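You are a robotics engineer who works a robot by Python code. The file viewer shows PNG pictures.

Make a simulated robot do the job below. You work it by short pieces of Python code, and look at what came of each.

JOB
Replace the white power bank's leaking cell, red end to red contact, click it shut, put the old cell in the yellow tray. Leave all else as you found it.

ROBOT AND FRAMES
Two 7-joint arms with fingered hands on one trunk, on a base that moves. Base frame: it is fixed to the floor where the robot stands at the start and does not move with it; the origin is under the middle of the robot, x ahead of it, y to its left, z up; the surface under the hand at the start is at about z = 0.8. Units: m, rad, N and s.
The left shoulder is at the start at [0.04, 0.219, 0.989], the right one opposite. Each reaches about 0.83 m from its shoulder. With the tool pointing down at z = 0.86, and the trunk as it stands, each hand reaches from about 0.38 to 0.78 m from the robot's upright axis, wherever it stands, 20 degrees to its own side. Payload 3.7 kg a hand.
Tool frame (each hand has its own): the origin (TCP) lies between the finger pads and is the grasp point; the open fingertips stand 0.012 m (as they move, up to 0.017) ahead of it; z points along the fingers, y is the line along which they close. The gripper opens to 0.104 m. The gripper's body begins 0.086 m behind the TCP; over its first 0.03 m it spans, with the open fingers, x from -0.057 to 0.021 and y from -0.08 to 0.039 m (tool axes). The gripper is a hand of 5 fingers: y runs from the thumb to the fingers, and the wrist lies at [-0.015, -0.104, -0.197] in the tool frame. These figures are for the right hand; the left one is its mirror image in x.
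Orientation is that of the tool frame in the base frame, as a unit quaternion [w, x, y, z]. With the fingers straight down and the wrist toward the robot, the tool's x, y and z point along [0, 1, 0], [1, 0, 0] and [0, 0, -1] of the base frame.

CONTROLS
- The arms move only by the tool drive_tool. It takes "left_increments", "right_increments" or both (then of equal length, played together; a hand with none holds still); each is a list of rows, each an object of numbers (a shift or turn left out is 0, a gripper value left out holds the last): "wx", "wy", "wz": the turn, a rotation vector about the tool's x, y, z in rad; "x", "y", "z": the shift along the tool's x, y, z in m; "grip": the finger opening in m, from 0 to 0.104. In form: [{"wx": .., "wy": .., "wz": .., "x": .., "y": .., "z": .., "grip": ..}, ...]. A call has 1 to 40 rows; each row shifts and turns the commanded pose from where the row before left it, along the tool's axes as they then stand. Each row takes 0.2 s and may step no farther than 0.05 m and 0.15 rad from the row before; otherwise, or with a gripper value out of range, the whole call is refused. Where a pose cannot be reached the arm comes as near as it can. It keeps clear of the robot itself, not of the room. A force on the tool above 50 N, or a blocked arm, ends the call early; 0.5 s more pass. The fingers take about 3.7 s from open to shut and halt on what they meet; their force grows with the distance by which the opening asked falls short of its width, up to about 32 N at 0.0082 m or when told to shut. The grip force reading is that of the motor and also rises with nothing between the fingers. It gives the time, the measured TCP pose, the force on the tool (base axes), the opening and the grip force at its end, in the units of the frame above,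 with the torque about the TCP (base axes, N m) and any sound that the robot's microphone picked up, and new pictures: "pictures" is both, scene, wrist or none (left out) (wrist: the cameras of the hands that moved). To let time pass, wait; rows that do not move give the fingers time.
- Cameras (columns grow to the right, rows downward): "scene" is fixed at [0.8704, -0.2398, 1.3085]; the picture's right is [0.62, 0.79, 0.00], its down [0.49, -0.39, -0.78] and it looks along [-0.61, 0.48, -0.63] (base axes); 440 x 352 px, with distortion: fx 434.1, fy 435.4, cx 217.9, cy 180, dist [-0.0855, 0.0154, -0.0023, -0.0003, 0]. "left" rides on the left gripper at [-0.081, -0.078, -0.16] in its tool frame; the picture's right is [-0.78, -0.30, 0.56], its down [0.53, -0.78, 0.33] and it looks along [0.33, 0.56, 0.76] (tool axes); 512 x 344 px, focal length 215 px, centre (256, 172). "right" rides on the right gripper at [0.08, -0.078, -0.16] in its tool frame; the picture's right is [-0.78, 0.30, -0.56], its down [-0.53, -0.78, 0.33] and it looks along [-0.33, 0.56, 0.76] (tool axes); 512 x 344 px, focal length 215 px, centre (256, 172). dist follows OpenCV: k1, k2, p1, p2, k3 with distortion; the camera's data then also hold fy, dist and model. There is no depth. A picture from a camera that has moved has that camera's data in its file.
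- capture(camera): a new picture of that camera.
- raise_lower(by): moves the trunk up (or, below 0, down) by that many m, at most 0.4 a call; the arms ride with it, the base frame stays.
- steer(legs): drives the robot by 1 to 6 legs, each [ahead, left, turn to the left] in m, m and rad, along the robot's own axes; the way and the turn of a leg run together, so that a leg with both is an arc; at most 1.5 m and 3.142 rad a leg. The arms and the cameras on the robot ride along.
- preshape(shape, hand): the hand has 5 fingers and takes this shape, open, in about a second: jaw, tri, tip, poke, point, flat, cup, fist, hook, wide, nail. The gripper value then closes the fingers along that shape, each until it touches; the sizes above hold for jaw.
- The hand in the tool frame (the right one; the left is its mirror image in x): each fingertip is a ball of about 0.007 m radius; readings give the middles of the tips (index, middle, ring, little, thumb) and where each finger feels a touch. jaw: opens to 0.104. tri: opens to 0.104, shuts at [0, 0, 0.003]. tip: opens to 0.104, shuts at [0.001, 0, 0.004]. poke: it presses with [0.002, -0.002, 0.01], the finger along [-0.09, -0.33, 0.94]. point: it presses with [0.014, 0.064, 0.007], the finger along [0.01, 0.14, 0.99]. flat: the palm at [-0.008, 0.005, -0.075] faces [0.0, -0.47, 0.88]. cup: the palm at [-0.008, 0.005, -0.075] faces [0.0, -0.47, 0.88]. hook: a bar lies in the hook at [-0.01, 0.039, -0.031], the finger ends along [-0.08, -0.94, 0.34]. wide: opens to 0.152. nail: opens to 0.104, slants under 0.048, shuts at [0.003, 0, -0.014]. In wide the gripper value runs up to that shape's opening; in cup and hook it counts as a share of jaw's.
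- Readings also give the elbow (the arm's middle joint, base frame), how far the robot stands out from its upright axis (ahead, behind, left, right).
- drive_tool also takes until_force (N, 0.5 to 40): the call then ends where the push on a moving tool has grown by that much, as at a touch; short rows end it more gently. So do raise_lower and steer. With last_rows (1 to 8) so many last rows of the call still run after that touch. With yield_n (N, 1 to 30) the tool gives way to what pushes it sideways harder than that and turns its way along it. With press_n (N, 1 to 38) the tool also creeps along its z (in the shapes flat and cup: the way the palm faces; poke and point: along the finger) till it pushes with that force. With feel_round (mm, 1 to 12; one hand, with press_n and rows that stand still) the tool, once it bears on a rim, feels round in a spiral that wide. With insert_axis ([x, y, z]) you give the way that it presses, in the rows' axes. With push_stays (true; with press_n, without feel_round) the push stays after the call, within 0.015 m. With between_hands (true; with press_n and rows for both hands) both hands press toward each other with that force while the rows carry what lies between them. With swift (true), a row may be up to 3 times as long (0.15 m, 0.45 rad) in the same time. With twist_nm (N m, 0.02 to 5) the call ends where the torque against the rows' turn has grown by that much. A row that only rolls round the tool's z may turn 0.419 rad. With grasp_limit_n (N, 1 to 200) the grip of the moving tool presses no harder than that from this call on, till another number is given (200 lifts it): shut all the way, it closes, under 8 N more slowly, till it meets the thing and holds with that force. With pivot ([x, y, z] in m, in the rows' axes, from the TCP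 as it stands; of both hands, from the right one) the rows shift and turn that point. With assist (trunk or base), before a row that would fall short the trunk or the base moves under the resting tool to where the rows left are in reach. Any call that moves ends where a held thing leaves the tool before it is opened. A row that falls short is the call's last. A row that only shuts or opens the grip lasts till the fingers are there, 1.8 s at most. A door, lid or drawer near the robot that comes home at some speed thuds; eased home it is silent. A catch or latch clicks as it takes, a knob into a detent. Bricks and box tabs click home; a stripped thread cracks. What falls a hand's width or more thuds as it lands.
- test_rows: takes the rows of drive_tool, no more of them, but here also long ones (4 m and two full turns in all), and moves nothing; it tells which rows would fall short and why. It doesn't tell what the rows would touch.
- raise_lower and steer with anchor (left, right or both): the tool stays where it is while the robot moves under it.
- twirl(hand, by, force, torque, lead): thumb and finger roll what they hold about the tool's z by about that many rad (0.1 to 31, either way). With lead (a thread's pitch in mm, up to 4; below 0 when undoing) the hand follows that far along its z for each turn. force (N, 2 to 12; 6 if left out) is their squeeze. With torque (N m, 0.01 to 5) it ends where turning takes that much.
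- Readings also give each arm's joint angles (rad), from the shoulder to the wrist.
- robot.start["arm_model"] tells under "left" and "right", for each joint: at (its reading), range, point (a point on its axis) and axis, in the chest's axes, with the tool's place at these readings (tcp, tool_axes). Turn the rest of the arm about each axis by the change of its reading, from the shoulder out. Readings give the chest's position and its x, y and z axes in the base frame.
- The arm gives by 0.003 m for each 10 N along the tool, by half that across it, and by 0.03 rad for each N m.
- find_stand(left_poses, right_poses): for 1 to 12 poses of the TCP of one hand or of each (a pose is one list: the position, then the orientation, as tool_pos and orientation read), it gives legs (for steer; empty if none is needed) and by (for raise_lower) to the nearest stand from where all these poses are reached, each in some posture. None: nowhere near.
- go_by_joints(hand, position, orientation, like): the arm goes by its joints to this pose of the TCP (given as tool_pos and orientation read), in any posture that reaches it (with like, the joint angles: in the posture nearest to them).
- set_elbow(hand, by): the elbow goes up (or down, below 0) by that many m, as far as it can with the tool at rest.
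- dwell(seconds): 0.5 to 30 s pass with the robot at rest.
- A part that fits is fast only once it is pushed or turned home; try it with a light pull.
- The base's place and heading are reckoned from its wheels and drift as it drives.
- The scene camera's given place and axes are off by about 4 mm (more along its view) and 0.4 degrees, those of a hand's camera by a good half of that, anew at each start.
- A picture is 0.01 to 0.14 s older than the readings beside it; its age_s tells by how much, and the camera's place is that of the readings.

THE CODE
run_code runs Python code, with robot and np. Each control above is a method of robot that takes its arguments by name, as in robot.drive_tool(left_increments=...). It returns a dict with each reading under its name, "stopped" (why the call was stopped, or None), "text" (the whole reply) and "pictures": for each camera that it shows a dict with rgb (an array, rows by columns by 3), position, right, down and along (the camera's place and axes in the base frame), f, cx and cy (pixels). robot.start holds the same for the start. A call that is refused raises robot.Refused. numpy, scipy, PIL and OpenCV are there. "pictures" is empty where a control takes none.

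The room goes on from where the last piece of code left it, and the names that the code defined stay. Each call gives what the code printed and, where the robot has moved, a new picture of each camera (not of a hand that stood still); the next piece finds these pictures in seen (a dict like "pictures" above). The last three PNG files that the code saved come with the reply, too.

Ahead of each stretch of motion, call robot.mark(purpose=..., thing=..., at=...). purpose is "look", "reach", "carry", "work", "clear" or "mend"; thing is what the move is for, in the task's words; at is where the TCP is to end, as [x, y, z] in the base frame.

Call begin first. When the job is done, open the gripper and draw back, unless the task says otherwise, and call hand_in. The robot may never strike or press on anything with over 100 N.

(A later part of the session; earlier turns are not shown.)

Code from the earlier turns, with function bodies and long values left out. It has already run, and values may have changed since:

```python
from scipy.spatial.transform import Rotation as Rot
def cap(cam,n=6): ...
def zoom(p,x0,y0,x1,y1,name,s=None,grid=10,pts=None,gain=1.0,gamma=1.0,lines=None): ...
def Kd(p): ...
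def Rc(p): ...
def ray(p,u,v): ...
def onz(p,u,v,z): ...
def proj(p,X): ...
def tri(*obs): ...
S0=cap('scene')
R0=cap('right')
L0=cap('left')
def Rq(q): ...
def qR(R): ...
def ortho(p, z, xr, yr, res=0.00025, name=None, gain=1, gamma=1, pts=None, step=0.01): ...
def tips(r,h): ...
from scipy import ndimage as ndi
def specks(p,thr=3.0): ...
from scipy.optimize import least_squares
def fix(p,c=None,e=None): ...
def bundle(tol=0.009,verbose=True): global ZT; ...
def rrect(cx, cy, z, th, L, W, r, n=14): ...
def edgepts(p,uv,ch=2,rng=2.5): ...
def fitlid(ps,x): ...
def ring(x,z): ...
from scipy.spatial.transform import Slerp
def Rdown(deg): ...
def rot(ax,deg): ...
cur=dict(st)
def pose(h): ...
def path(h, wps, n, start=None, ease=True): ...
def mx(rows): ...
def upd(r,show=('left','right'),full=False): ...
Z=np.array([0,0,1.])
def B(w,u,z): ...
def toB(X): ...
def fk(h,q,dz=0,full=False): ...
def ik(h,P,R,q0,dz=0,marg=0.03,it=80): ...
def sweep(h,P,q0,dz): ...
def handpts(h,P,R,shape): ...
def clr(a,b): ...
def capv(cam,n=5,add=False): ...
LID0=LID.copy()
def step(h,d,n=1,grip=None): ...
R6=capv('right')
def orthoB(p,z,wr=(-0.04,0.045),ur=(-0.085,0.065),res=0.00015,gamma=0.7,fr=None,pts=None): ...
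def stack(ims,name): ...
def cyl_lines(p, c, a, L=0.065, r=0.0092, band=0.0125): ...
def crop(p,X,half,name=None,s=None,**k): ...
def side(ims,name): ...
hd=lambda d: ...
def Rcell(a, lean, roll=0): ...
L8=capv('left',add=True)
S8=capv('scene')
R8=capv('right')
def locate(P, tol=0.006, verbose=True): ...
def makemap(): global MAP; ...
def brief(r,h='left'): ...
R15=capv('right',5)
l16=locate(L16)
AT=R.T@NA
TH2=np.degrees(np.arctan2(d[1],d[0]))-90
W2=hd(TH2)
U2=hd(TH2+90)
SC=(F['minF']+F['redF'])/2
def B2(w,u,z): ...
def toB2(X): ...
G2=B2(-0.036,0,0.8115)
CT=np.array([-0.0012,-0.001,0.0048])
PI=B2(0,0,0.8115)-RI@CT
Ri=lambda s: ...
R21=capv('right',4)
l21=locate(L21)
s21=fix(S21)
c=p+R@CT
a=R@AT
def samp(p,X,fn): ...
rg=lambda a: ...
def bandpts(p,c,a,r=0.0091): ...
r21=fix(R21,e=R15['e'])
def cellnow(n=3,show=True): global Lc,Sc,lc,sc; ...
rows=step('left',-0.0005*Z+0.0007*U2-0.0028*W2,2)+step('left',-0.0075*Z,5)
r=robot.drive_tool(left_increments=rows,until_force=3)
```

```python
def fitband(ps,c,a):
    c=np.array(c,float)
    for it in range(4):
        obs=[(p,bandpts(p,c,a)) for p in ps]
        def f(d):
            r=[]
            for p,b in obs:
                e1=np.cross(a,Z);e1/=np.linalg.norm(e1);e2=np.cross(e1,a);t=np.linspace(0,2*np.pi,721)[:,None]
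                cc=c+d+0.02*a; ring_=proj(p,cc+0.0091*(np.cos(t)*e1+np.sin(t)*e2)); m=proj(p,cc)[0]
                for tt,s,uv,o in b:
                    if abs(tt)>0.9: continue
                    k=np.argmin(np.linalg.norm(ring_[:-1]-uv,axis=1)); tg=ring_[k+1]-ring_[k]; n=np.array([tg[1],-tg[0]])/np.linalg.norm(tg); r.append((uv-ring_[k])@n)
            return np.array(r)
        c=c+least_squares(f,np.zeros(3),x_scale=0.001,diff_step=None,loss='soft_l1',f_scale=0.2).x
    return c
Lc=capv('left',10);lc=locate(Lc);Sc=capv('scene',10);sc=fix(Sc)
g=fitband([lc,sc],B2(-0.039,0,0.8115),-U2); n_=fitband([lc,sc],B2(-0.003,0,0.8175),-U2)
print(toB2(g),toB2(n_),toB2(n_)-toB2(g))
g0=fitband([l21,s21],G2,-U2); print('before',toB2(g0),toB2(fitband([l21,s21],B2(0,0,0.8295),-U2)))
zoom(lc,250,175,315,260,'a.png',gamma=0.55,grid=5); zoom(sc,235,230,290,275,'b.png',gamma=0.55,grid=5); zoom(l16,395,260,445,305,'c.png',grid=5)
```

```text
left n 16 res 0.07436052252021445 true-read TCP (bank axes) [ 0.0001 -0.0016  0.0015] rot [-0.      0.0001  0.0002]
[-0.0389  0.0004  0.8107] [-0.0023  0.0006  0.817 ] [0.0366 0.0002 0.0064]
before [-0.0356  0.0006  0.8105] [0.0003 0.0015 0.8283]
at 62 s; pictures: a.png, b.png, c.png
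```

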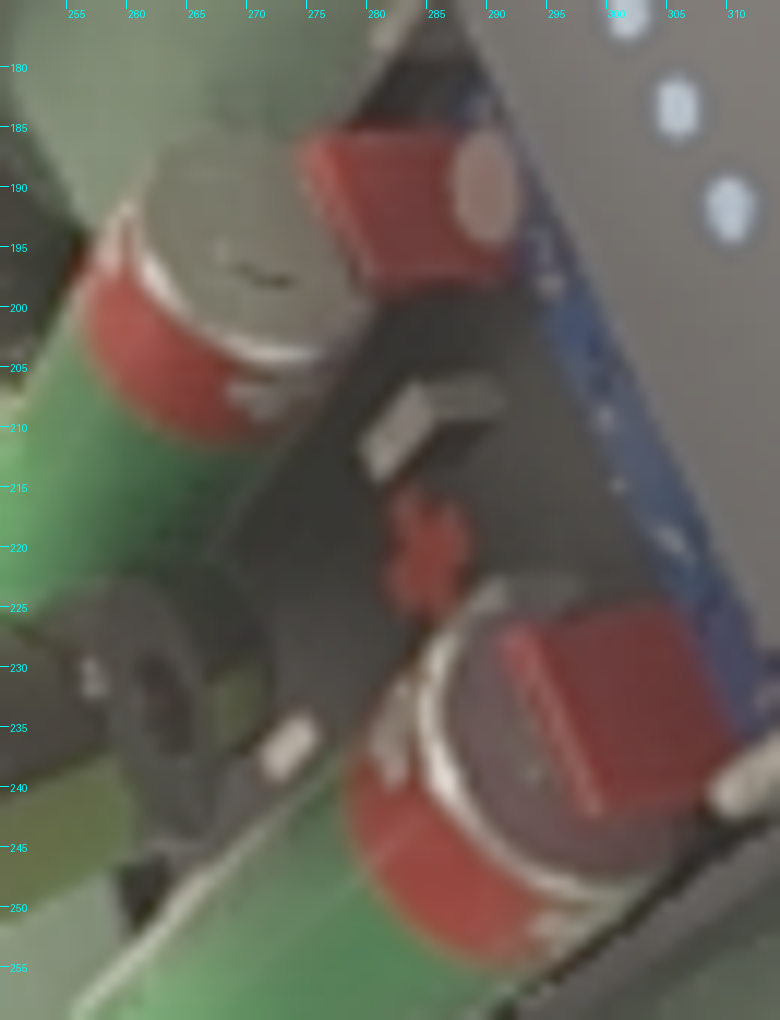

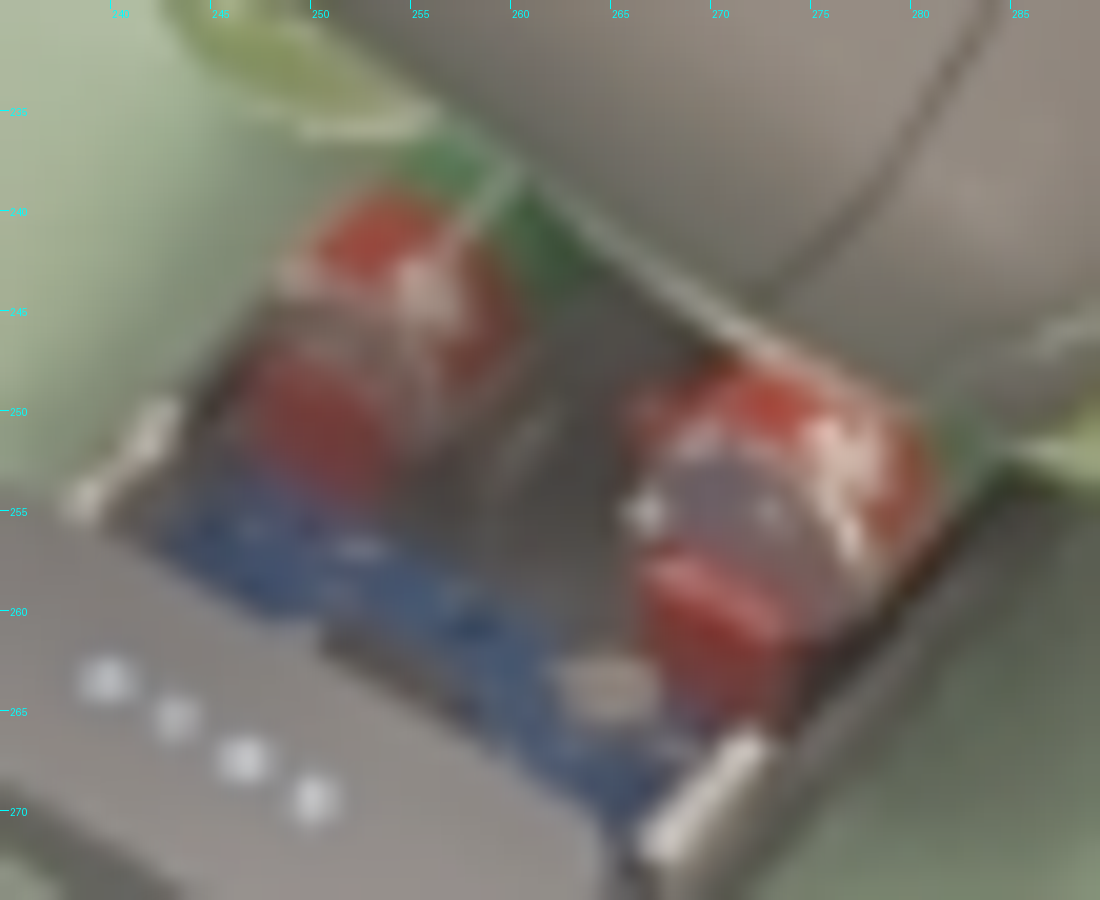

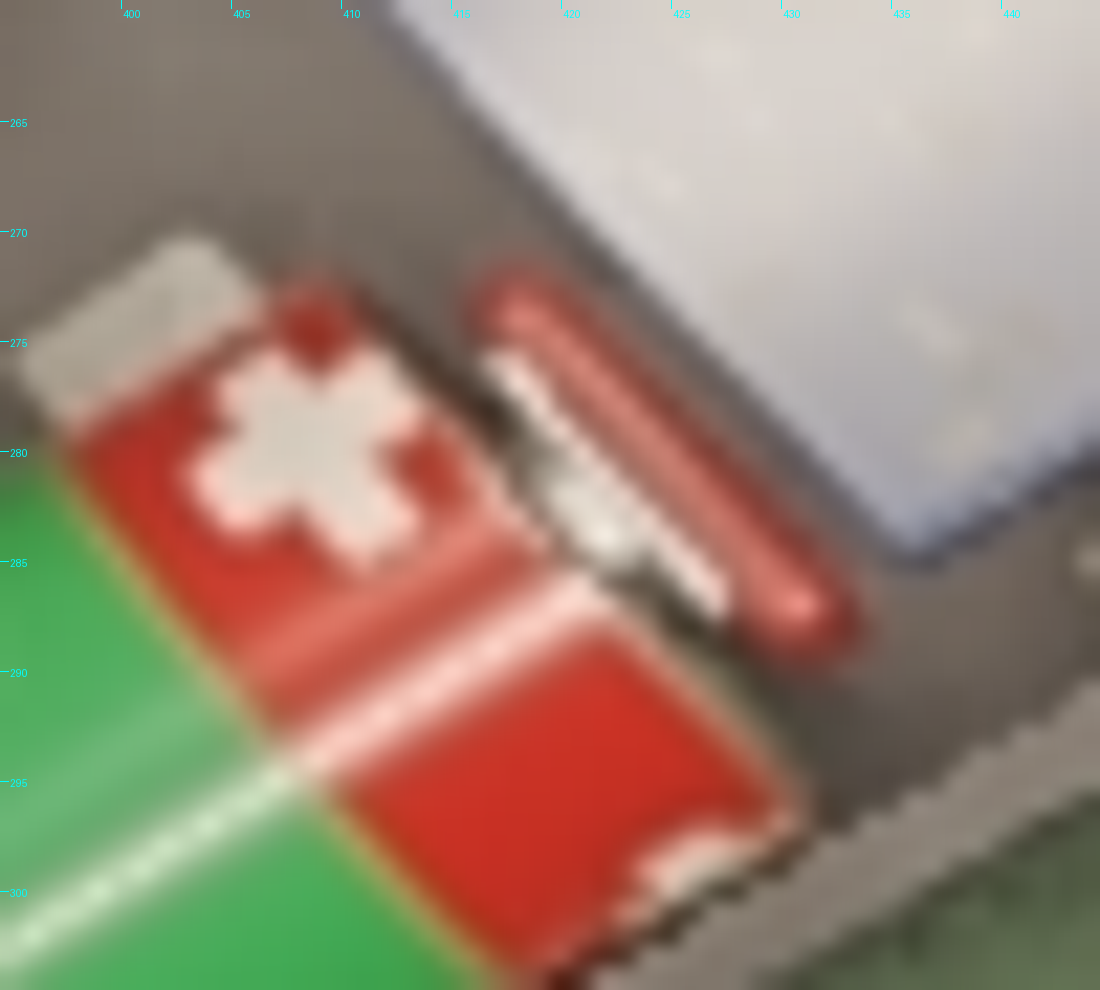

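```python
SC=SC-0.0032*W2; G2=B2(-0.036,0,0.8115)
r=robot.drive_tool(left_increments=step('left',-0.014*Z,9,0.0),until_force=12,grasp_limit_n=22); brief(r); print(r.get('left_touch'))
cellnow(6)
g=fitband([lc,sc],G2,-U2); n_=fitband([lc,sc],B2(0,0,0.8135),-U2); print(toB2(g),toB2(n_),toB2(n_)-toB2(g))
```

```text
64.1 [0.0135 0.0041 0.8159] F [0.4, -0.3, 2.3] None M [-0.02, -0.11, 0.04] w 0.0084 22.1 tips [[0.0256, 0.0047, 0.8111], [-0.0007, 0.0058, 0.8138]] stopped in row 8 (left hand): the force on the tool changed by as much as was asked; the commanded pose now lies on the row's line, as far along as the tool got []
[[-0.0015, 0.0093, 0.005], None, None, None, [0.0002, -0.0089, 0.0033]]
left n 16 res 0.12845854357502137 true-read TCP (bank axes) [-0.0002 -0.0001  0.0014] rot [-0.0014 -0.0001  0.0011]
cell [0.0023 0.0004 0.8126] 0.003 0.0
L [22.5, 19.5, 19.3]
S [21.5, 20.9, 21.1]
[-0.0346 -0.0012  0.8111] [ 0.002  -0.0008  0.814 ] [0.0366 0.0004 0.003 ]
at 64 s; pictures: scene, left, a.png, b.png
```

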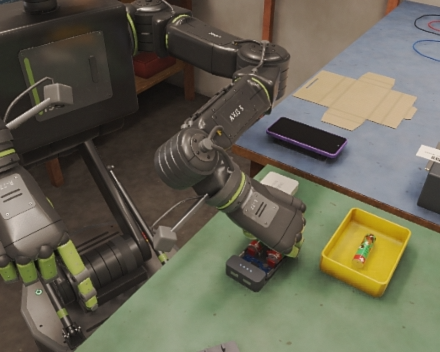

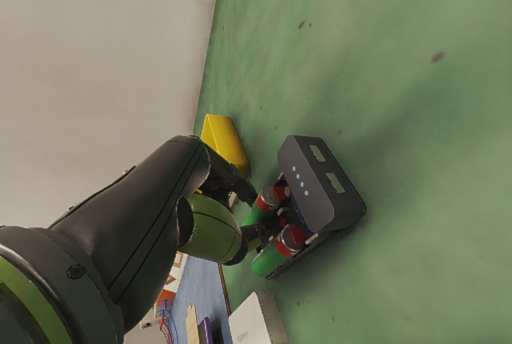

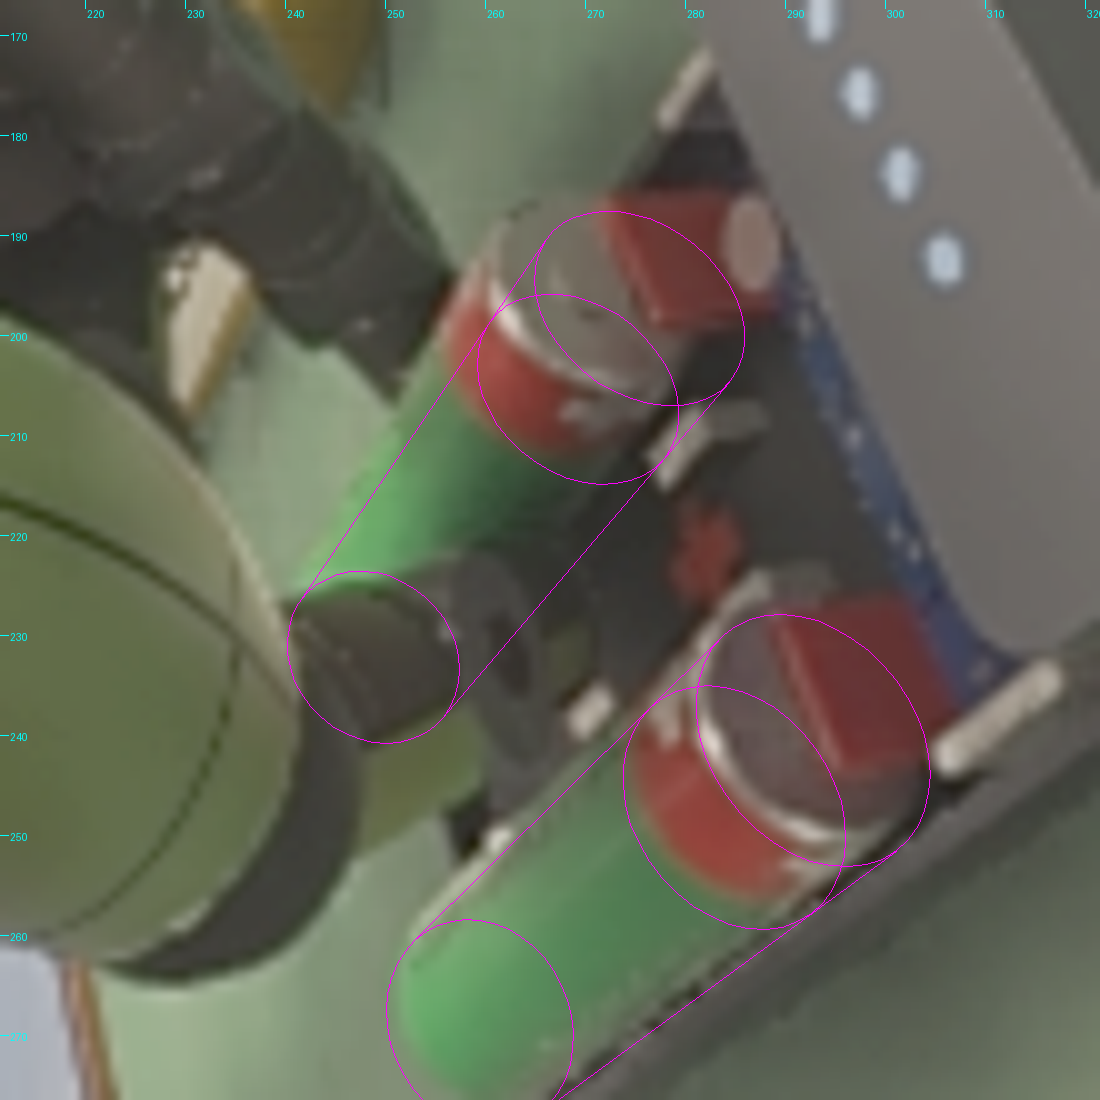

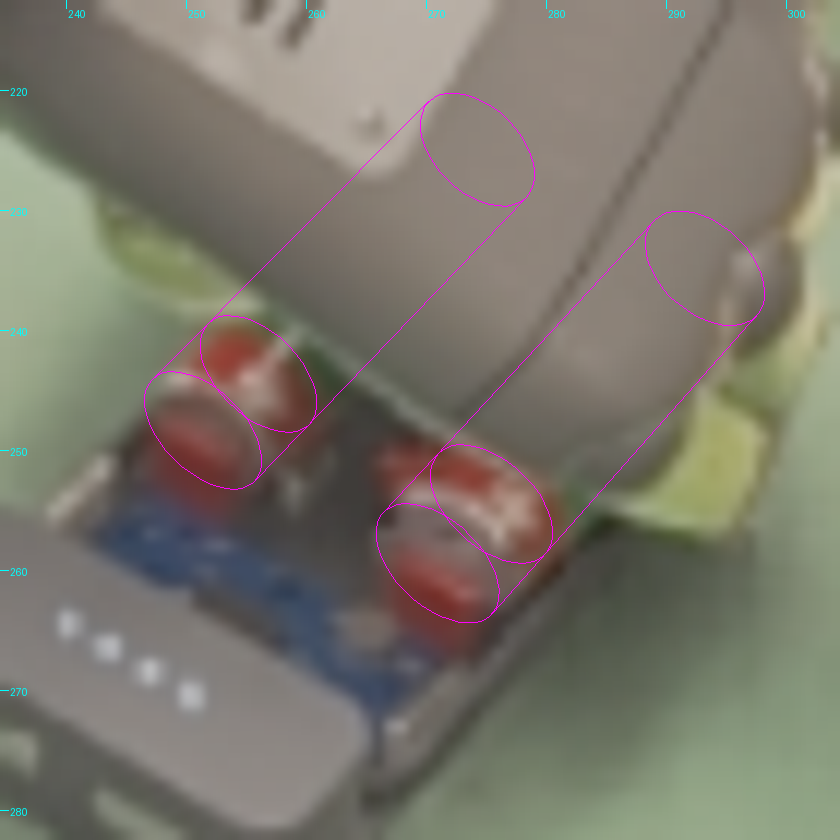

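```python
SC=SC+0.0012*W2-0.0014*U2; G2=B2(-0.036,0,0.8115)
RP=Rcell(-U2,0); PP=B2(0.0005,0,0.846)
p,R=pose('left'); sl=Slerp([0,1],Rot.from_matrix([R,RP])); Ri=lambda s:sl(s).as_matrix()
robot.mark(purpose='work',thing='new green cell, pressed home from above',at=B2(0,0,0.83).tolist())
r=robot.drive_tool(left_increments=[{'grip':0.021}]); brief(r); print(r.get('left_touch'))
p,R=pose('left')
rows=path('left',[(0.35,p+0.022*Z+0.0005*W2,Ri(0.2),None),(0.7,PP+0.003*Z,Ri(0.7),0.0),(1,PP,RP,0.0)],8)
t=robot.test_rows(left_increments=rows)['text'];print(mx(rows),t[:30])
if r['left_grasp_force']<1.5:
    r=robot.drive_tool(left_increments=rows,grasp_limit_n=12); brief(r); print(toB2(tips(cur,'left'))[[0,4]])
    cellnow(4)
    g=fitband([lc,sc],G2,-U2); n_=fitband([lc,sc],B2(0,0,0.8145),-U2); print(toB2(g),toB2(n_),toB2(n_)-toB2(g))
```

```text
65.4 [0.0129 0.0031 0.815 ] F [0.4, 0.9, 0.5] [0.3, -0.19, 1.35] M [-0.01, 0.02, 0.0] w 0.0221 0.0 tips [[0.0308, 0.0042, 0.8117], [-0.0045, 0.0056, 0.8123]] None []
None
(np.float64(0.0078), np.float64(0.13)) every row is in reach
left fin
67.7 [0.0102 0.0046 0.8476] F [0.3, -0.4, 0.0] None M [-0.04, -0.01, 0.0] w 0.0 3.2 tips [[0.0141, 0.0024, 0.8435], [0.0027, 0.0049, 0.8445]] None []
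[[ 0.0029 -0.0013  0.8435]
 [-0.0086  0.0005  0.8445]]
left n 26 res 0.06731663540070543 true-read TCP (bank axes) [-0.0003  0.0007  0.0001] rot [-0.0001  0.0012  0.0016]
cell [-0.0025  0.0002  0.8429] 0.004 0.541
L [19.9, 0.0, 18.3]
S [19.9, 0.0, 17.7]
[-0.0359  0.      0.8116] [0.0006 0.0009 0.8147] [0.0365 0.0009 0.0032]
at 68 s; pictures: scene, left, a.png, b.png
```

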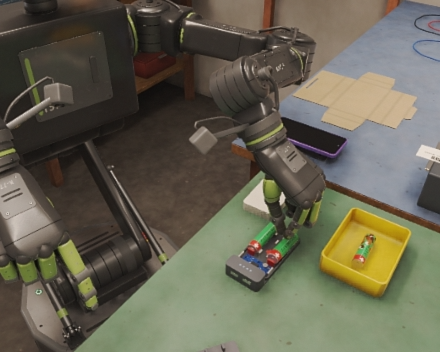

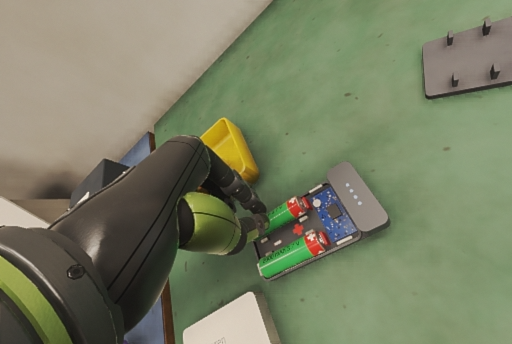

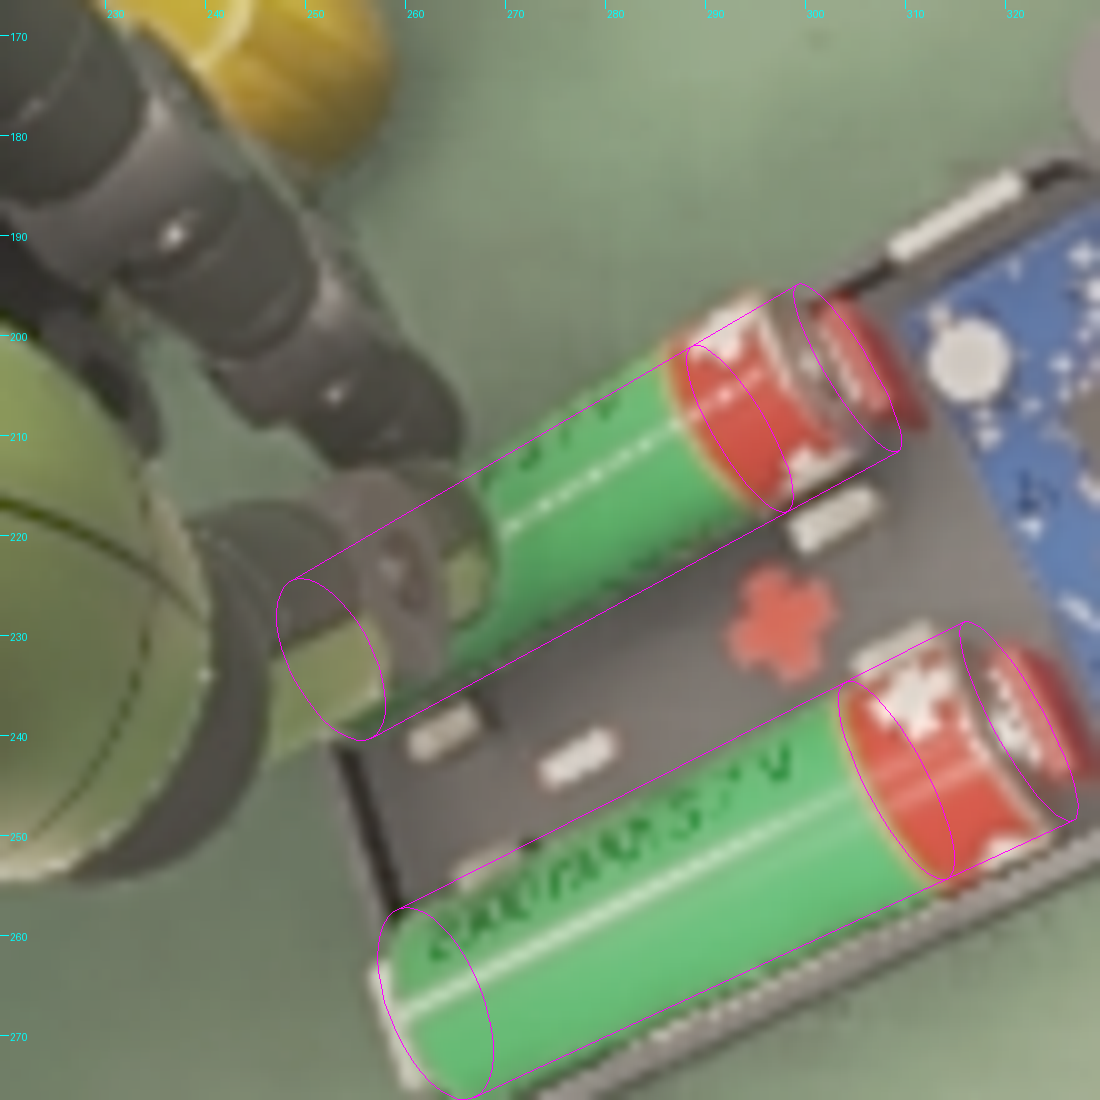

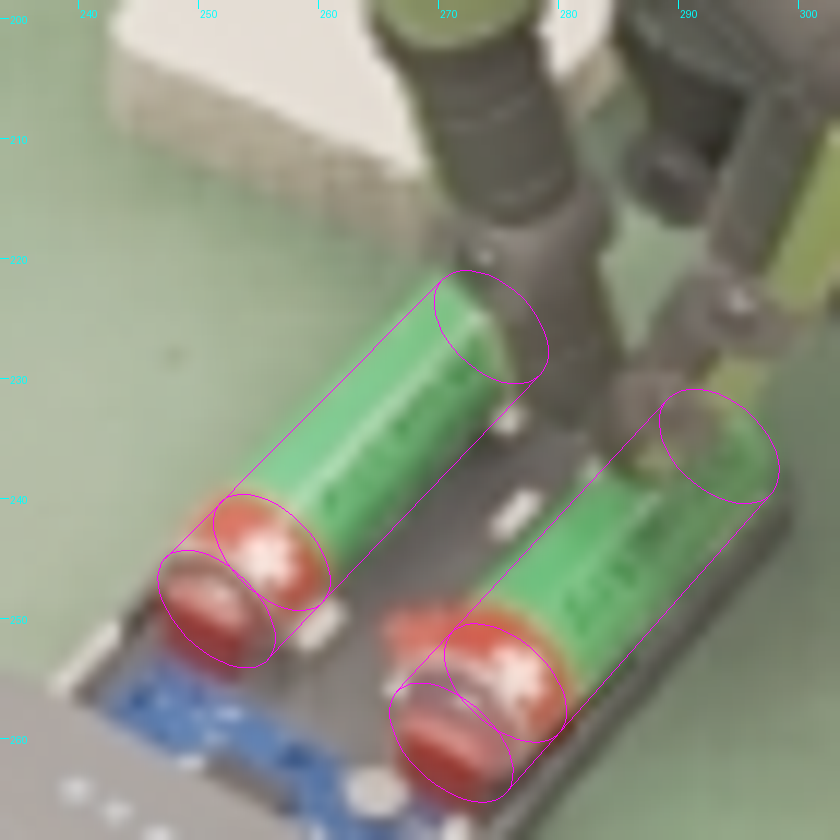

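```python
r=robot.drive_tool(left_increments=step('left',-0.0095*Z+0.002*W2,3)); brief(r)
m=toB2(tips(cur,'left'))[[0,4]].mean(0); print(m)
r=robot.drive_tool(left_increments=step('left',-0.003*Z+float(np.clip(0.0006-m[0],-0.002,0.002))*0.7*W2,1)+step('left',-0.02*Z,10),until_force=18); brief(r); print(r.get('left_touch'),toB2(tips(cur,'left'))[[0,4]])
cellnow(4)
g=fitband([lc,sc],G2,-U2); n_=fitband([lc,sc],B2(0,0,0.8125),-U2); print(toB2(g),toB2(n_),toB2(n_)-toB2(g))
```

```text
68.8 [0.0136 0.0055 0.8374] F [-0.6, 0.5, 0.6] None M [-0.01, 0.06, -0.02] w 0.0 2.5 tips [[0.0175, 0.0017, 0.8338], [0.0061, 0.0057, 0.8343]] None []
[ 0.0006 -0.0002  0.834 ]
71.8 [0.0132 0.0035 0.8294] F [-0.5, -0.6, 2.7] None M [-0.01, 0.03, -0.01] w 0.0 6.1 tips [[0.0169, 0.0012, 0.8255], [0.0061, 0.0047, 0.826]] stopped in row 11 (left hand): the force on the tool changed by as much as was asked; the commanded pose now lies on the row's line, as far along as the tool got ['heard: snap']
None [[ 0.0057 -0.0024  0.8255]
 [-0.0053  0.0005  0.826 ]]
left n 26 res 0.04691508971636346 true-read TCP (bank axes) [-0.0006  0.0019  0.0004] rot [0.0022 0.0015 0.0013]
cell [0.0002 0.0004 0.825 ] -0.004 0.546
L [19.9, 0.0, 19.7]
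S [19.7, 0.0, 19.7]
[-0.0355  0.      0.8117] [-0.      0.0006  0.8109] [ 0.0355  0.0006 -0.0008]
at 72 s; pictures: scene, left, a.png, b.png
```

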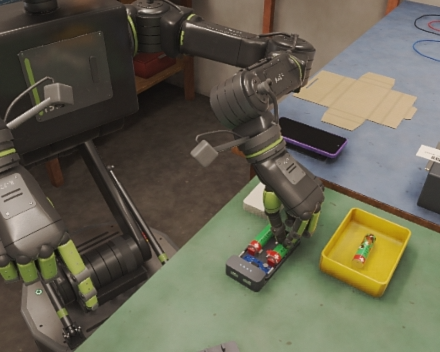

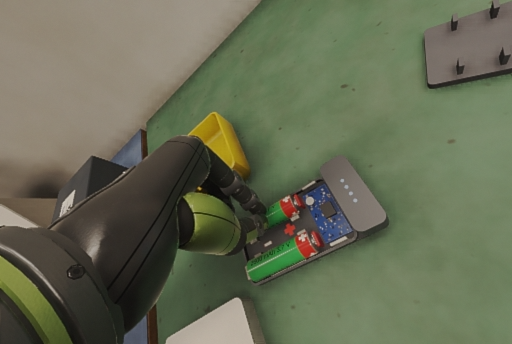

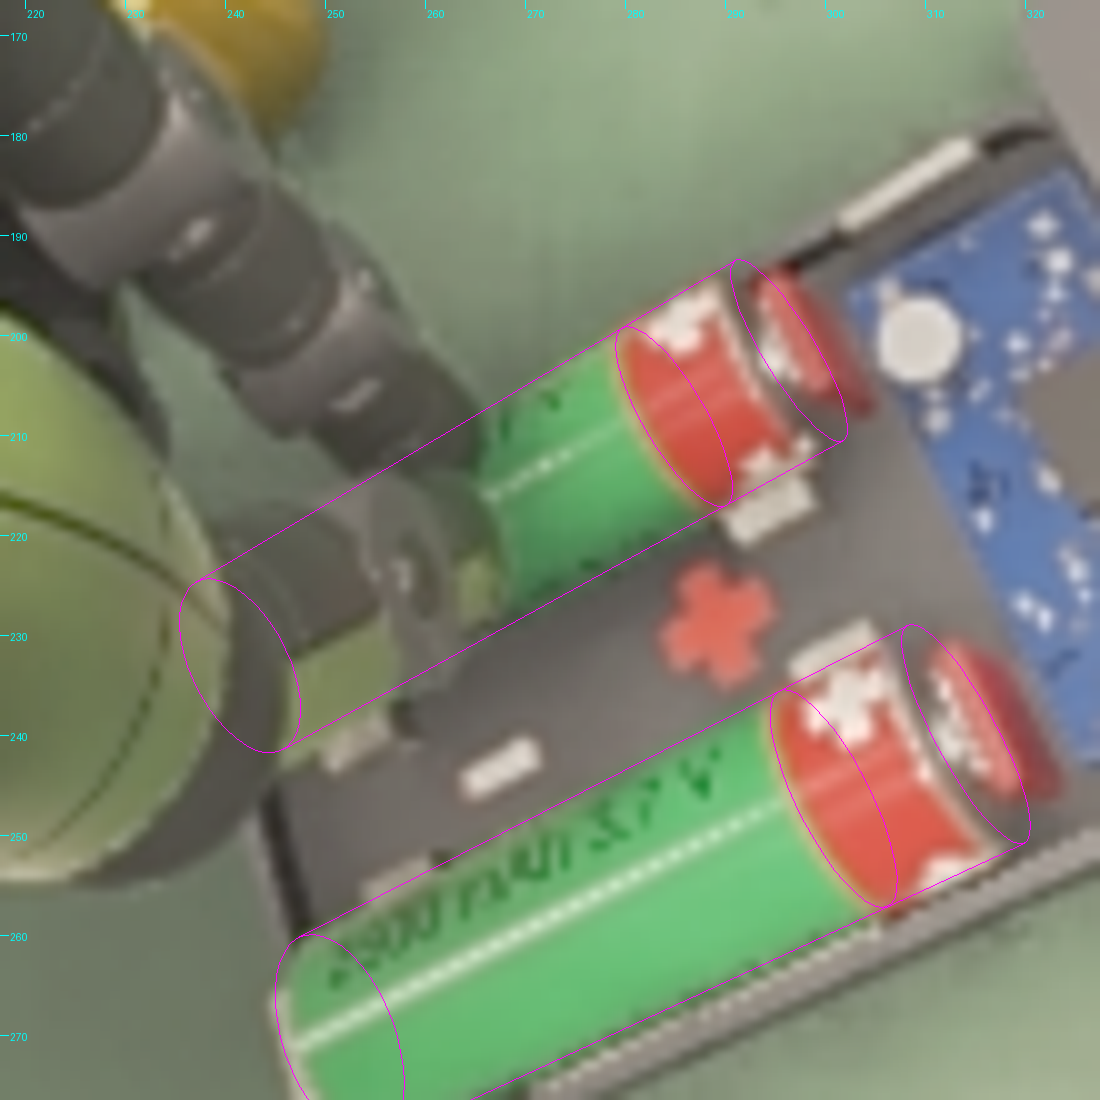

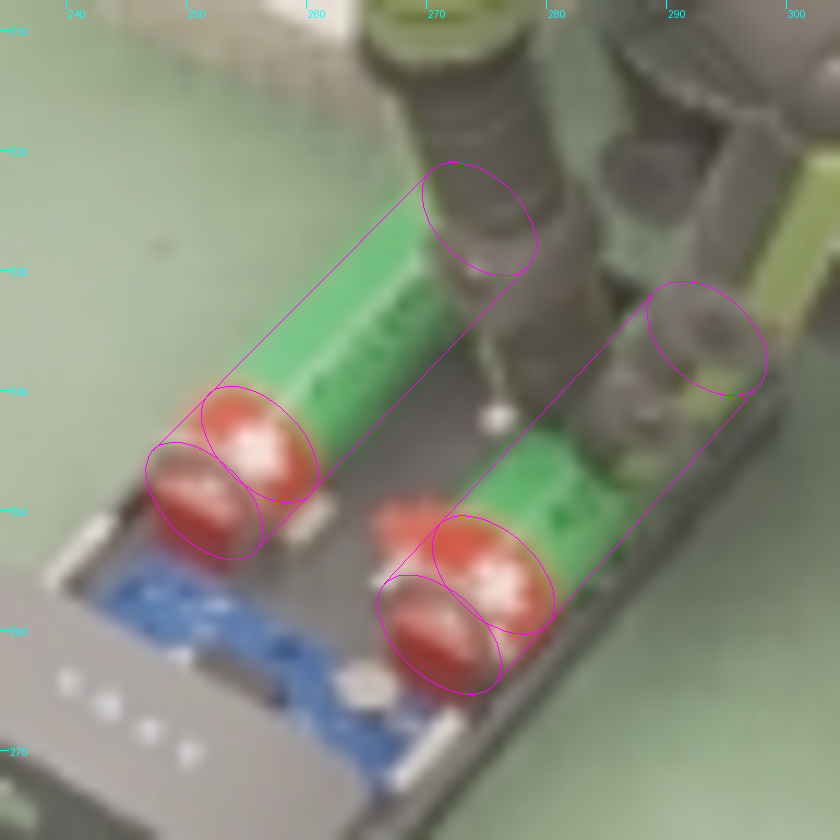

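```python
def fitlid2(ps,x,masks=None,free=(0,1,2,3)):
    x=np.array(x,float); free=list(free)
    for it in range(5):
        E=[edgepts(p,proj(p,rrect(*x)),rng=4 if it<2 else 1.5) for p in ps]
        def f(y):
            z=x.copy();z[free]=y
            return np.concatenate([((proj(p,rrect(*z))-e)*n).sum(1) for p,(e,n) in zip(ps,E)])
        s=least_squares(f,x[free],loss='cauchy',f_scale=0.3,x_scale=0.001); x[free]=s.x
    return x,np.median(abs(s.fun))
c=B(-0.066,0.103,0); x=LID0.copy(); x[:3]=c[0],c[1],0.815
r8=fix(R8,e=R6['e']); s8=fix(S8); l8=fix(L8)
LP,res=fitlid2([s8,r8,l8],x); print(LP,res,np.degrees(LP[3]))
THP=np.degrees(LP[3]); WP=hd(THP);UP=hd(THP+90)
RK=rot(WP,-8)@Rdown(THP); PK=np.array([LP[0],LP[1],0.8135])-0.008*UP-0.0005*WP
p,R=pose('left')
rows=path('left',[(0.35,p+0.025*Z-0.005*W2+0.005*U2,R,0.1),(1,PK+0.04*Z,RK,0.1)],12)
rows[0].pop('grip');
t=robot.test_rows(left_increments=rows+path('left',[(1,PK,RK,None)],2,start=(PK+0.04*Z,RK)))['text'];print(mx(rows),t[:30])
assert 'every row' in t and res<0.3
robot.mark(purpose='reach',thing="white power bank's lid",at=PK.tolist())
r=robot.drive_tool(left_increments=rows); brief(r)
r=robot.preshape(shape='jaw',hand='left'); brief(r)
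L22=capv('left',5);S22=capv('scene',5);R22=capv('right',4);l22=locate(L22);s22=fix(S22);r22=locate(R22)
crop(l22,B2(-0.018,-0.02,0.81),70,'a.png',gamma=0.7,lines=cyl_lines(l22,B2(0,0,0.8115),-U2)+cyl_lines(l22,G2,-U2))
zoom(s22,220,165,320,295,'b.png',gamma=0.7,lines=cyl_lines(s22,B2(0,0,0.8115),-U2)+cyl_lines(s22,G2,-U2)+[proj(s22,ring(LP,LP[2]))])
```

```text
[0.4685 0.1908 0.8145 0.3247 0.1047 0.0609 0.0067] 0.20029201327557153 18.606066955029277
(np.float64(0.0209), np.float64(0.027)) every row is in reach
left fin
75.0 [-0.0703  0.1002  0.8539] F [0.7, -0.2, -0.5] None M [0.0, -0.03, 0.0] w 0.0974 0.1 tips [[-0.0135, 0.1017, 0.8509], [-0.1285, 0.0981, 0.8521]] None []
76.0 [-0.0696  0.0997  0.8536] F [0.3, -0.1, -0.3] None M [0.0, -0.04, -0.01] w 0.0949 0.1 tips [[-0.0098, 0.0955, 0.8514], [-0.1284, 0.0979, 0.8529]] None []
left n 17 res 0.06140437804168868 true-read TCP (bank axes) [-0.0003 -0.0002  0.0005] rot [ 0.002  -0.0023  0.0006]
right n 13 res 0.06973082706226139 true-read TCP (bank axes) [-0.0001  0.0005 -0.0003] rot [ 0.     -0.0009  0.0011]
at 85 s; pictures: scene, left, a.png, b.png
```

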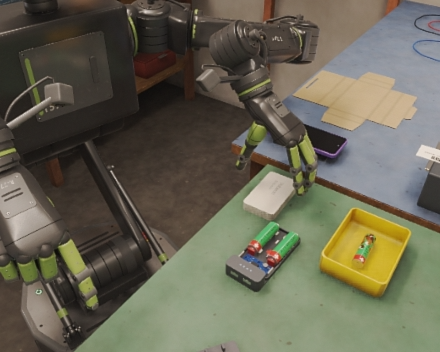

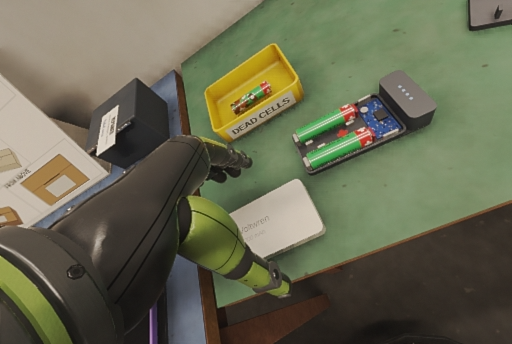

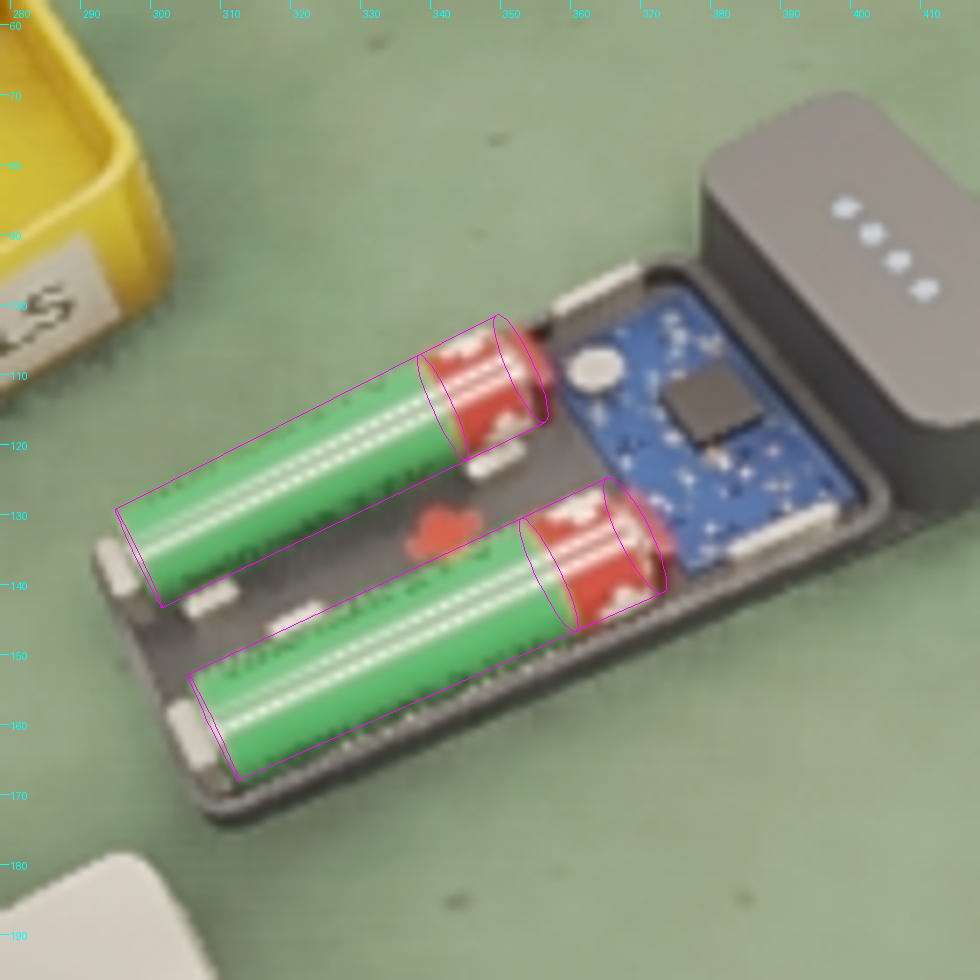

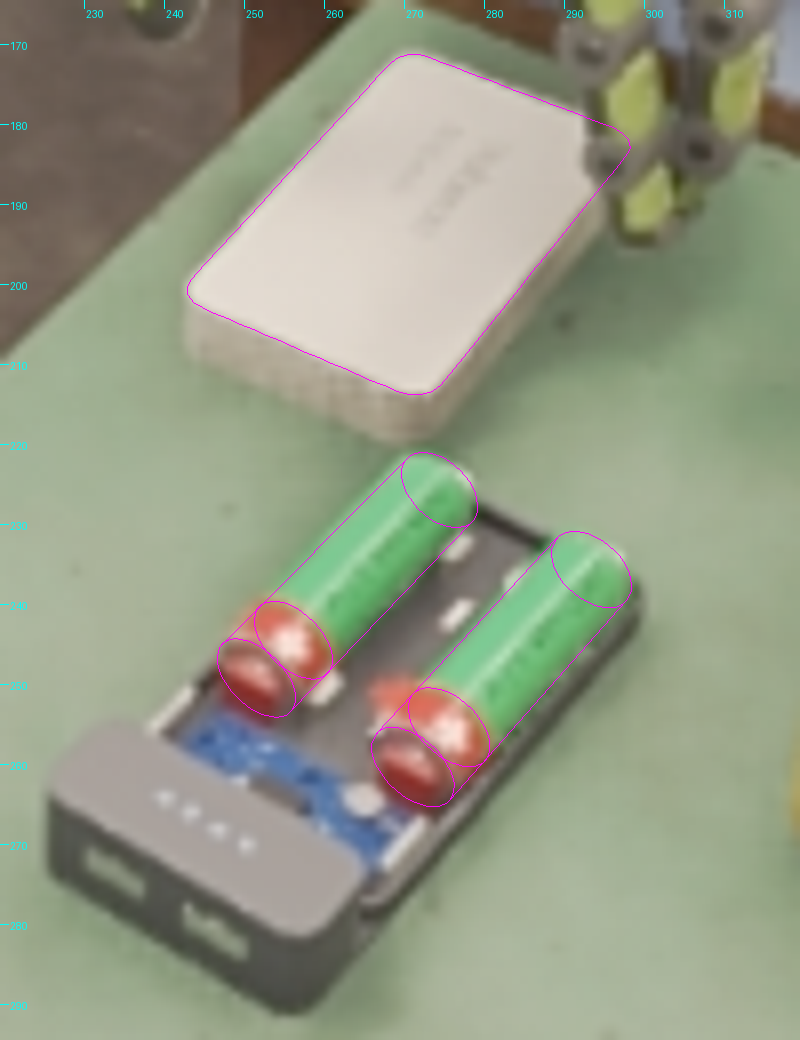

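```python
s0,r0,l0=map(fix,(S0,R0,L0))
LID1,res=fitlid([s0,r0,l0],LID0)
ledm0=(tri((s0,258.8,270.5),(r0,161.3,118),(l0,409.7,36.2))[0]+tri((s0,248.4,264.8),(r0,157.6,128.5),(l0,423,38.9))[0])/2
off=LID1[:3]-ledm0; th=np.degrees(LID1[3]); print(LID1,off@hd(th),off@hd(th+90),off[2])
def blob(p,X,ch=2,h=2):
    u,v=proj(p,X)[0]
    for _ in range(3):
        ui,vi=int(round(u)),int(round(v)); a=p['f32'][vi-h:vi+h+1,ui-h:ui+h+1,ch]; w=np.clip(a-(a.min()*0.6+a.max()*0.4),0,None); yy,xx=np.mgrid[-h:h+1,-h:h+1]; u,v=ui+(w*xx).sum()/w.sum(),vi+(w*yy).sum()/w.sum()
    return u,v
G={}
for nm,o in dict(led4=[(s22,250.3,270),(l22,399.4,86.2)],led1=[(s22,240,264),(l22,410.5,97.8)]).items():
    X,e=tri(*o); X,e=tri(*[(p,*blob(p,X)) for p in(s22,l22,r22)]); G[nm]=X; print(nm,toB2(X),e)
for nm,uv,z in(('minF',(295.4,137.6),0.8138),('minN',(305.8,161.2),0.8138),('tabF',(363.9,97.8),0.811),('tabN',(390.5,132.3),0.811)): G[nm]=onz(l22,*uv,z); print(nm,toB2(G[nm]))
r=robot.drive_tool(left_increments=path('left',[(0.5,PK+0.018*Z,RK,0.074),(1,PK+0.001*Z,RK,0.074)],6)); brief(r); print(pose('left')[0]-PK,r.get('left_touch'))
```

```text
[0.5653 0.1076 0.8228 0.2918 0.1046 0.0609 0.0067] 0.0001804600057535951 0.06406302543456688 -0.00046653465318124976
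led4 [-0.0088 -0.0753  0.8231] [array([-0. ,  0.1]), array([0.1, 0. ]), array([-0.1, -0.2])]
led1 [-0.0267 -0.0756  0.8232] [array([-0.1,  0.1]), array([-0.1,  0.1]), array([-0. , -0.2])]
minF [-0.0015  0.0361  0.8138]
minN [-0.0366  0.0358  0.8138]
tabF [ 0.0077 -0.0482  0.811 ]
tabN [-0.0449 -0.0486  0.811 ]
88.0 [-0.0684  0.0987  0.8141] F [-0.4, -0.1, 1.8] None M [0.03, -0.03, 0.0] w 0.0753 0.1 tips [[-0.0247, 0.0936, 0.8104], [-0.1122, 0.097, 0.8111]] None []
[ 0.0006 -0.0006  0.0006] [None, [0.0143, 0.0437, 0.0119], None, None, None]
at 88 s; pictures: scene, left
```

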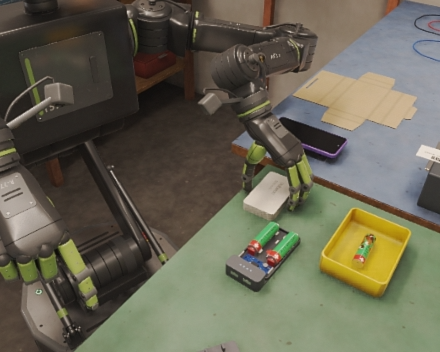

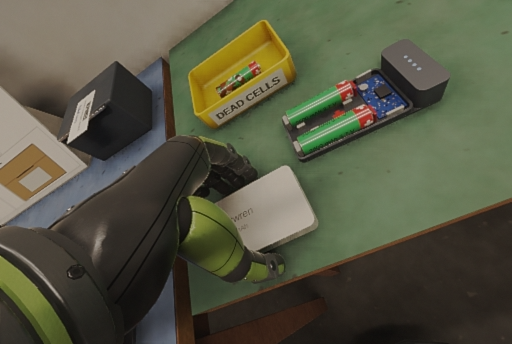

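```python
TH3=TH2+0.35; W3=hd(TH3);U3=hd(TH3+90); LC=(G['led4']+G['led1'])/2+0.0641*U3+0.0001*W3; LC[2]=0
def B3(w,u,z): return LC+w*W3+u*U3+z*Z
def toB3(X): X=np.array(X)-LC; return np.array([X@W3,X@U3,X@Z]).T
r=robot.drive_tool(left_increments=step('left',0.0004*Z,1,0.068)+[{'grip':0.044}],grasp_limit_n=22); brief(r); print(r.get('left_touch'))
L23=capv('left',4);S23=capv('scene',3);l23=locate(L23);s23=fix(S23)
LP2,res=fitlid2([s23,l23],LP); print(LP2,res,np.degrees(LP2[3]))
zoom(l23,190,150,340,290,'a.png',gamma=0.7,lines=[proj(l23,ring(LP2,LP2[2]))])
```

```text
89.1 [-0.0673  0.1     0.8141] F [0.2, 0.0, 0.9] None M [0.06, -0.02, -0.02] w 0.0526 21.7 tips [[-0.0311, 0.0954, 0.811], [-0.1004, 0.0968, 0.8113]] None []
[[-0.0064, 0.032, 0.0039], [0.0121, 0.032, 0.0055], [0.0273, 0.0309, 0.0006], [0.0424, 0.0311, -0.0082], [-0.0017, -0.0273, 0.0026]]
left n 12 res 0.08025617051457754 true-read TCP (bank axes) [-0.0008  0.0017  0.0001] rot [-0.0003 -0.0022 -0.0008]
[0.4712 0.1909 0.8164 0.3584 0.1047 0.0609 0.0067] 0.29787065642246957 20.533960490164098
at 89 s; pictures: scene, left, a.png
```

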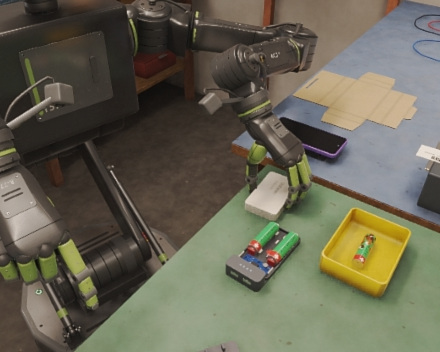

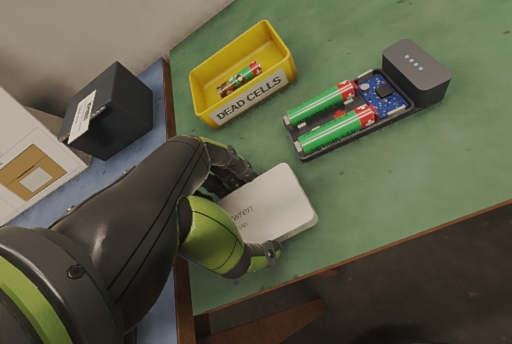

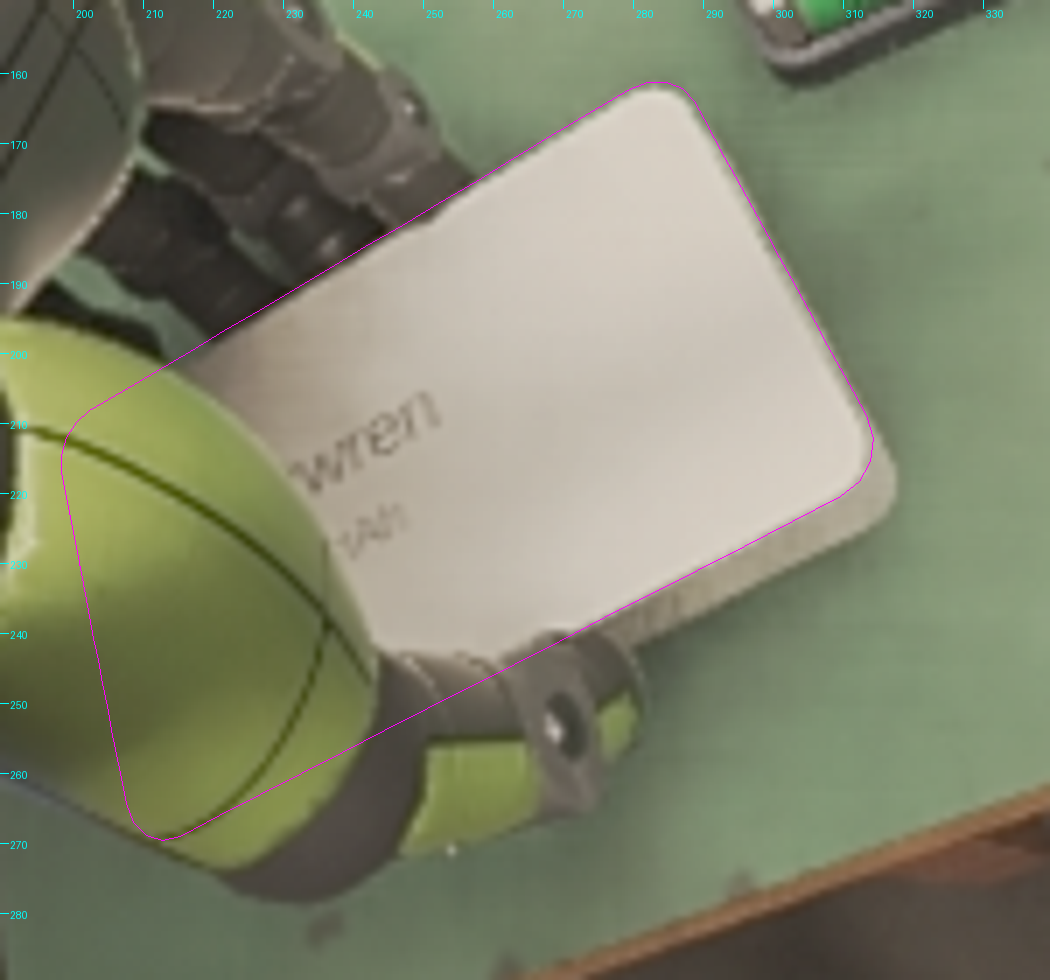

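```python
def Rz(d): return rot(Z,d)
p,R=l23['tool']; LT=R.T@(np.array([LP2[0],LP2[1],0.8158])-p); LR=R.T@Rz(np.degrees(LP2[3]))
RC=Rz(TH3)@LR.T; PC=B3(0,0,0.8228)-RC@LT
p,R=pose('left')
rows=path('left',[(0.28,p+0.035*Z+0.006*W3-0.008*U3,R,None),(0.75,PC+0.04*Z-0.006*W3+0.012*U3,RC,None),(1,PC+0.023*Z+0.001*U3,RC,None)],12)
t=robot.test_rows(left_increments=rows)['text'];print(mx(rows),t[:30]); assert 'every row' in t
robot.mark(purpose='carry',thing="white power bank's lid, back onto the case",at=PC.tolist())
r=robot.drive_tool(left_increments=rows); brief(r)
def lidpts(c,Rl,dz=0):
    P=rrect(0,0,dz,0,*LID1[4:]); return c+P@Rl.T
def fitlid6(ps,c,Rl,prior=0.03):
    x=np.zeros(7); c0=np.array(c);R0_=Rl
    g=lambda x:(c0+x[:3],Rot.from_rotvec(x[3:6]).as_matrix()@R0_)
    for it in range(6):
        E=[]
        for p in ps:
            uv=proj(p,lidpts(*g(x))); e,n=edgepts(p,uv,rng=3 if it<2 else 1.2)
            a=p['f32'][...,2]; s=lambda P:ndi.map_coordinates(a,[P[:,1],P[:,0]],order=1)
            ok=(s(e-1.8*n)>135)&(s(e-1.8*n)-s(e+1.8*n)>25); E.append((e,n,ok))
        def f(x):
            r=[(((proj(p,lidpts(*g(x)))-e)*n).sum(1)[ok]-x[6]*(p['cam']!='scene'))/0.25 for p,(e,n,ok) in zip(ps,E)]
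            r=np.concatenate(r); return np.r_[np.sign(r)*np.sqrt(2*np.log1p(r**2/2)),x[3:5]/prior,x[6]/0.2]
        s=least_squares(f,x,x_scale=[.001]*3+[.01]*3+[1]); x=s.x
    c,Rl=g(x); rv=Rot.from_matrix(Rl@Rz(TH3).T).as_rotvec()
    print('lid',toB3(c),'rot about W,U,Z deg',np.degrees([rv@W3,rv@U3,rv@Z]),'n',[int(k[2].sum()) for k in E],'res',np.median(abs(s.fun))*0.25,x[6])
    return c,Rl
def lidnow(n=5):
    global Lc,lc,Sc,sc,LT,LR,cl_,Rl_
    Lc=capv('left',n);Sc=capv('scene',n);lc=locate(Lc);sc=fix(Sc)
    p,R=lc['tool']; cl_,Rl_=fitlid6([sc,lc],p+R@LT,R@LR); LT=R.T@(cl_-p); LR=R.T@Rl_
    for q,nm,b in((lc,'a.png',(200,135,370,290)),(sc,'b.png',(220,195,315,295))):
        zoom(q,*b,nm,gamma=0.7,lines=[proj(q,lidpts(cl_,Rl_,d)) for d in(0,-0.016)],pts=proj(q,[G['led1'],G['led4']]))
lidnow()
```

```text
(np.float64(0.0302), np.float64(0.026)) every row is in reach
left fin
91.8 [-0.0097 -0.0091  0.8432] F [0.2, -0.3, 0.5] None M [-0.01, -0.01, -0.01] w 0.0512 21.7 tips [[0.0258, -0.0179, 0.84], [-0.0413, -0.0068, 0.8403]] None []
left n 33 res 0.06970145338716315 true-read TCP (bank axes) [-0.0001  0.0018 -0.    ] rot [ 0.0009 -0.0004 -0.0001]
lid [-0.0008  0.0051  0.8452] rot about W,U,Z deg [-1.3144  0.3156 -1.606 ] n [55, 36] res 0.10029025381670971 0.28032778698221217
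at 92 s; pictures: scene, left, a.png, b.png
```

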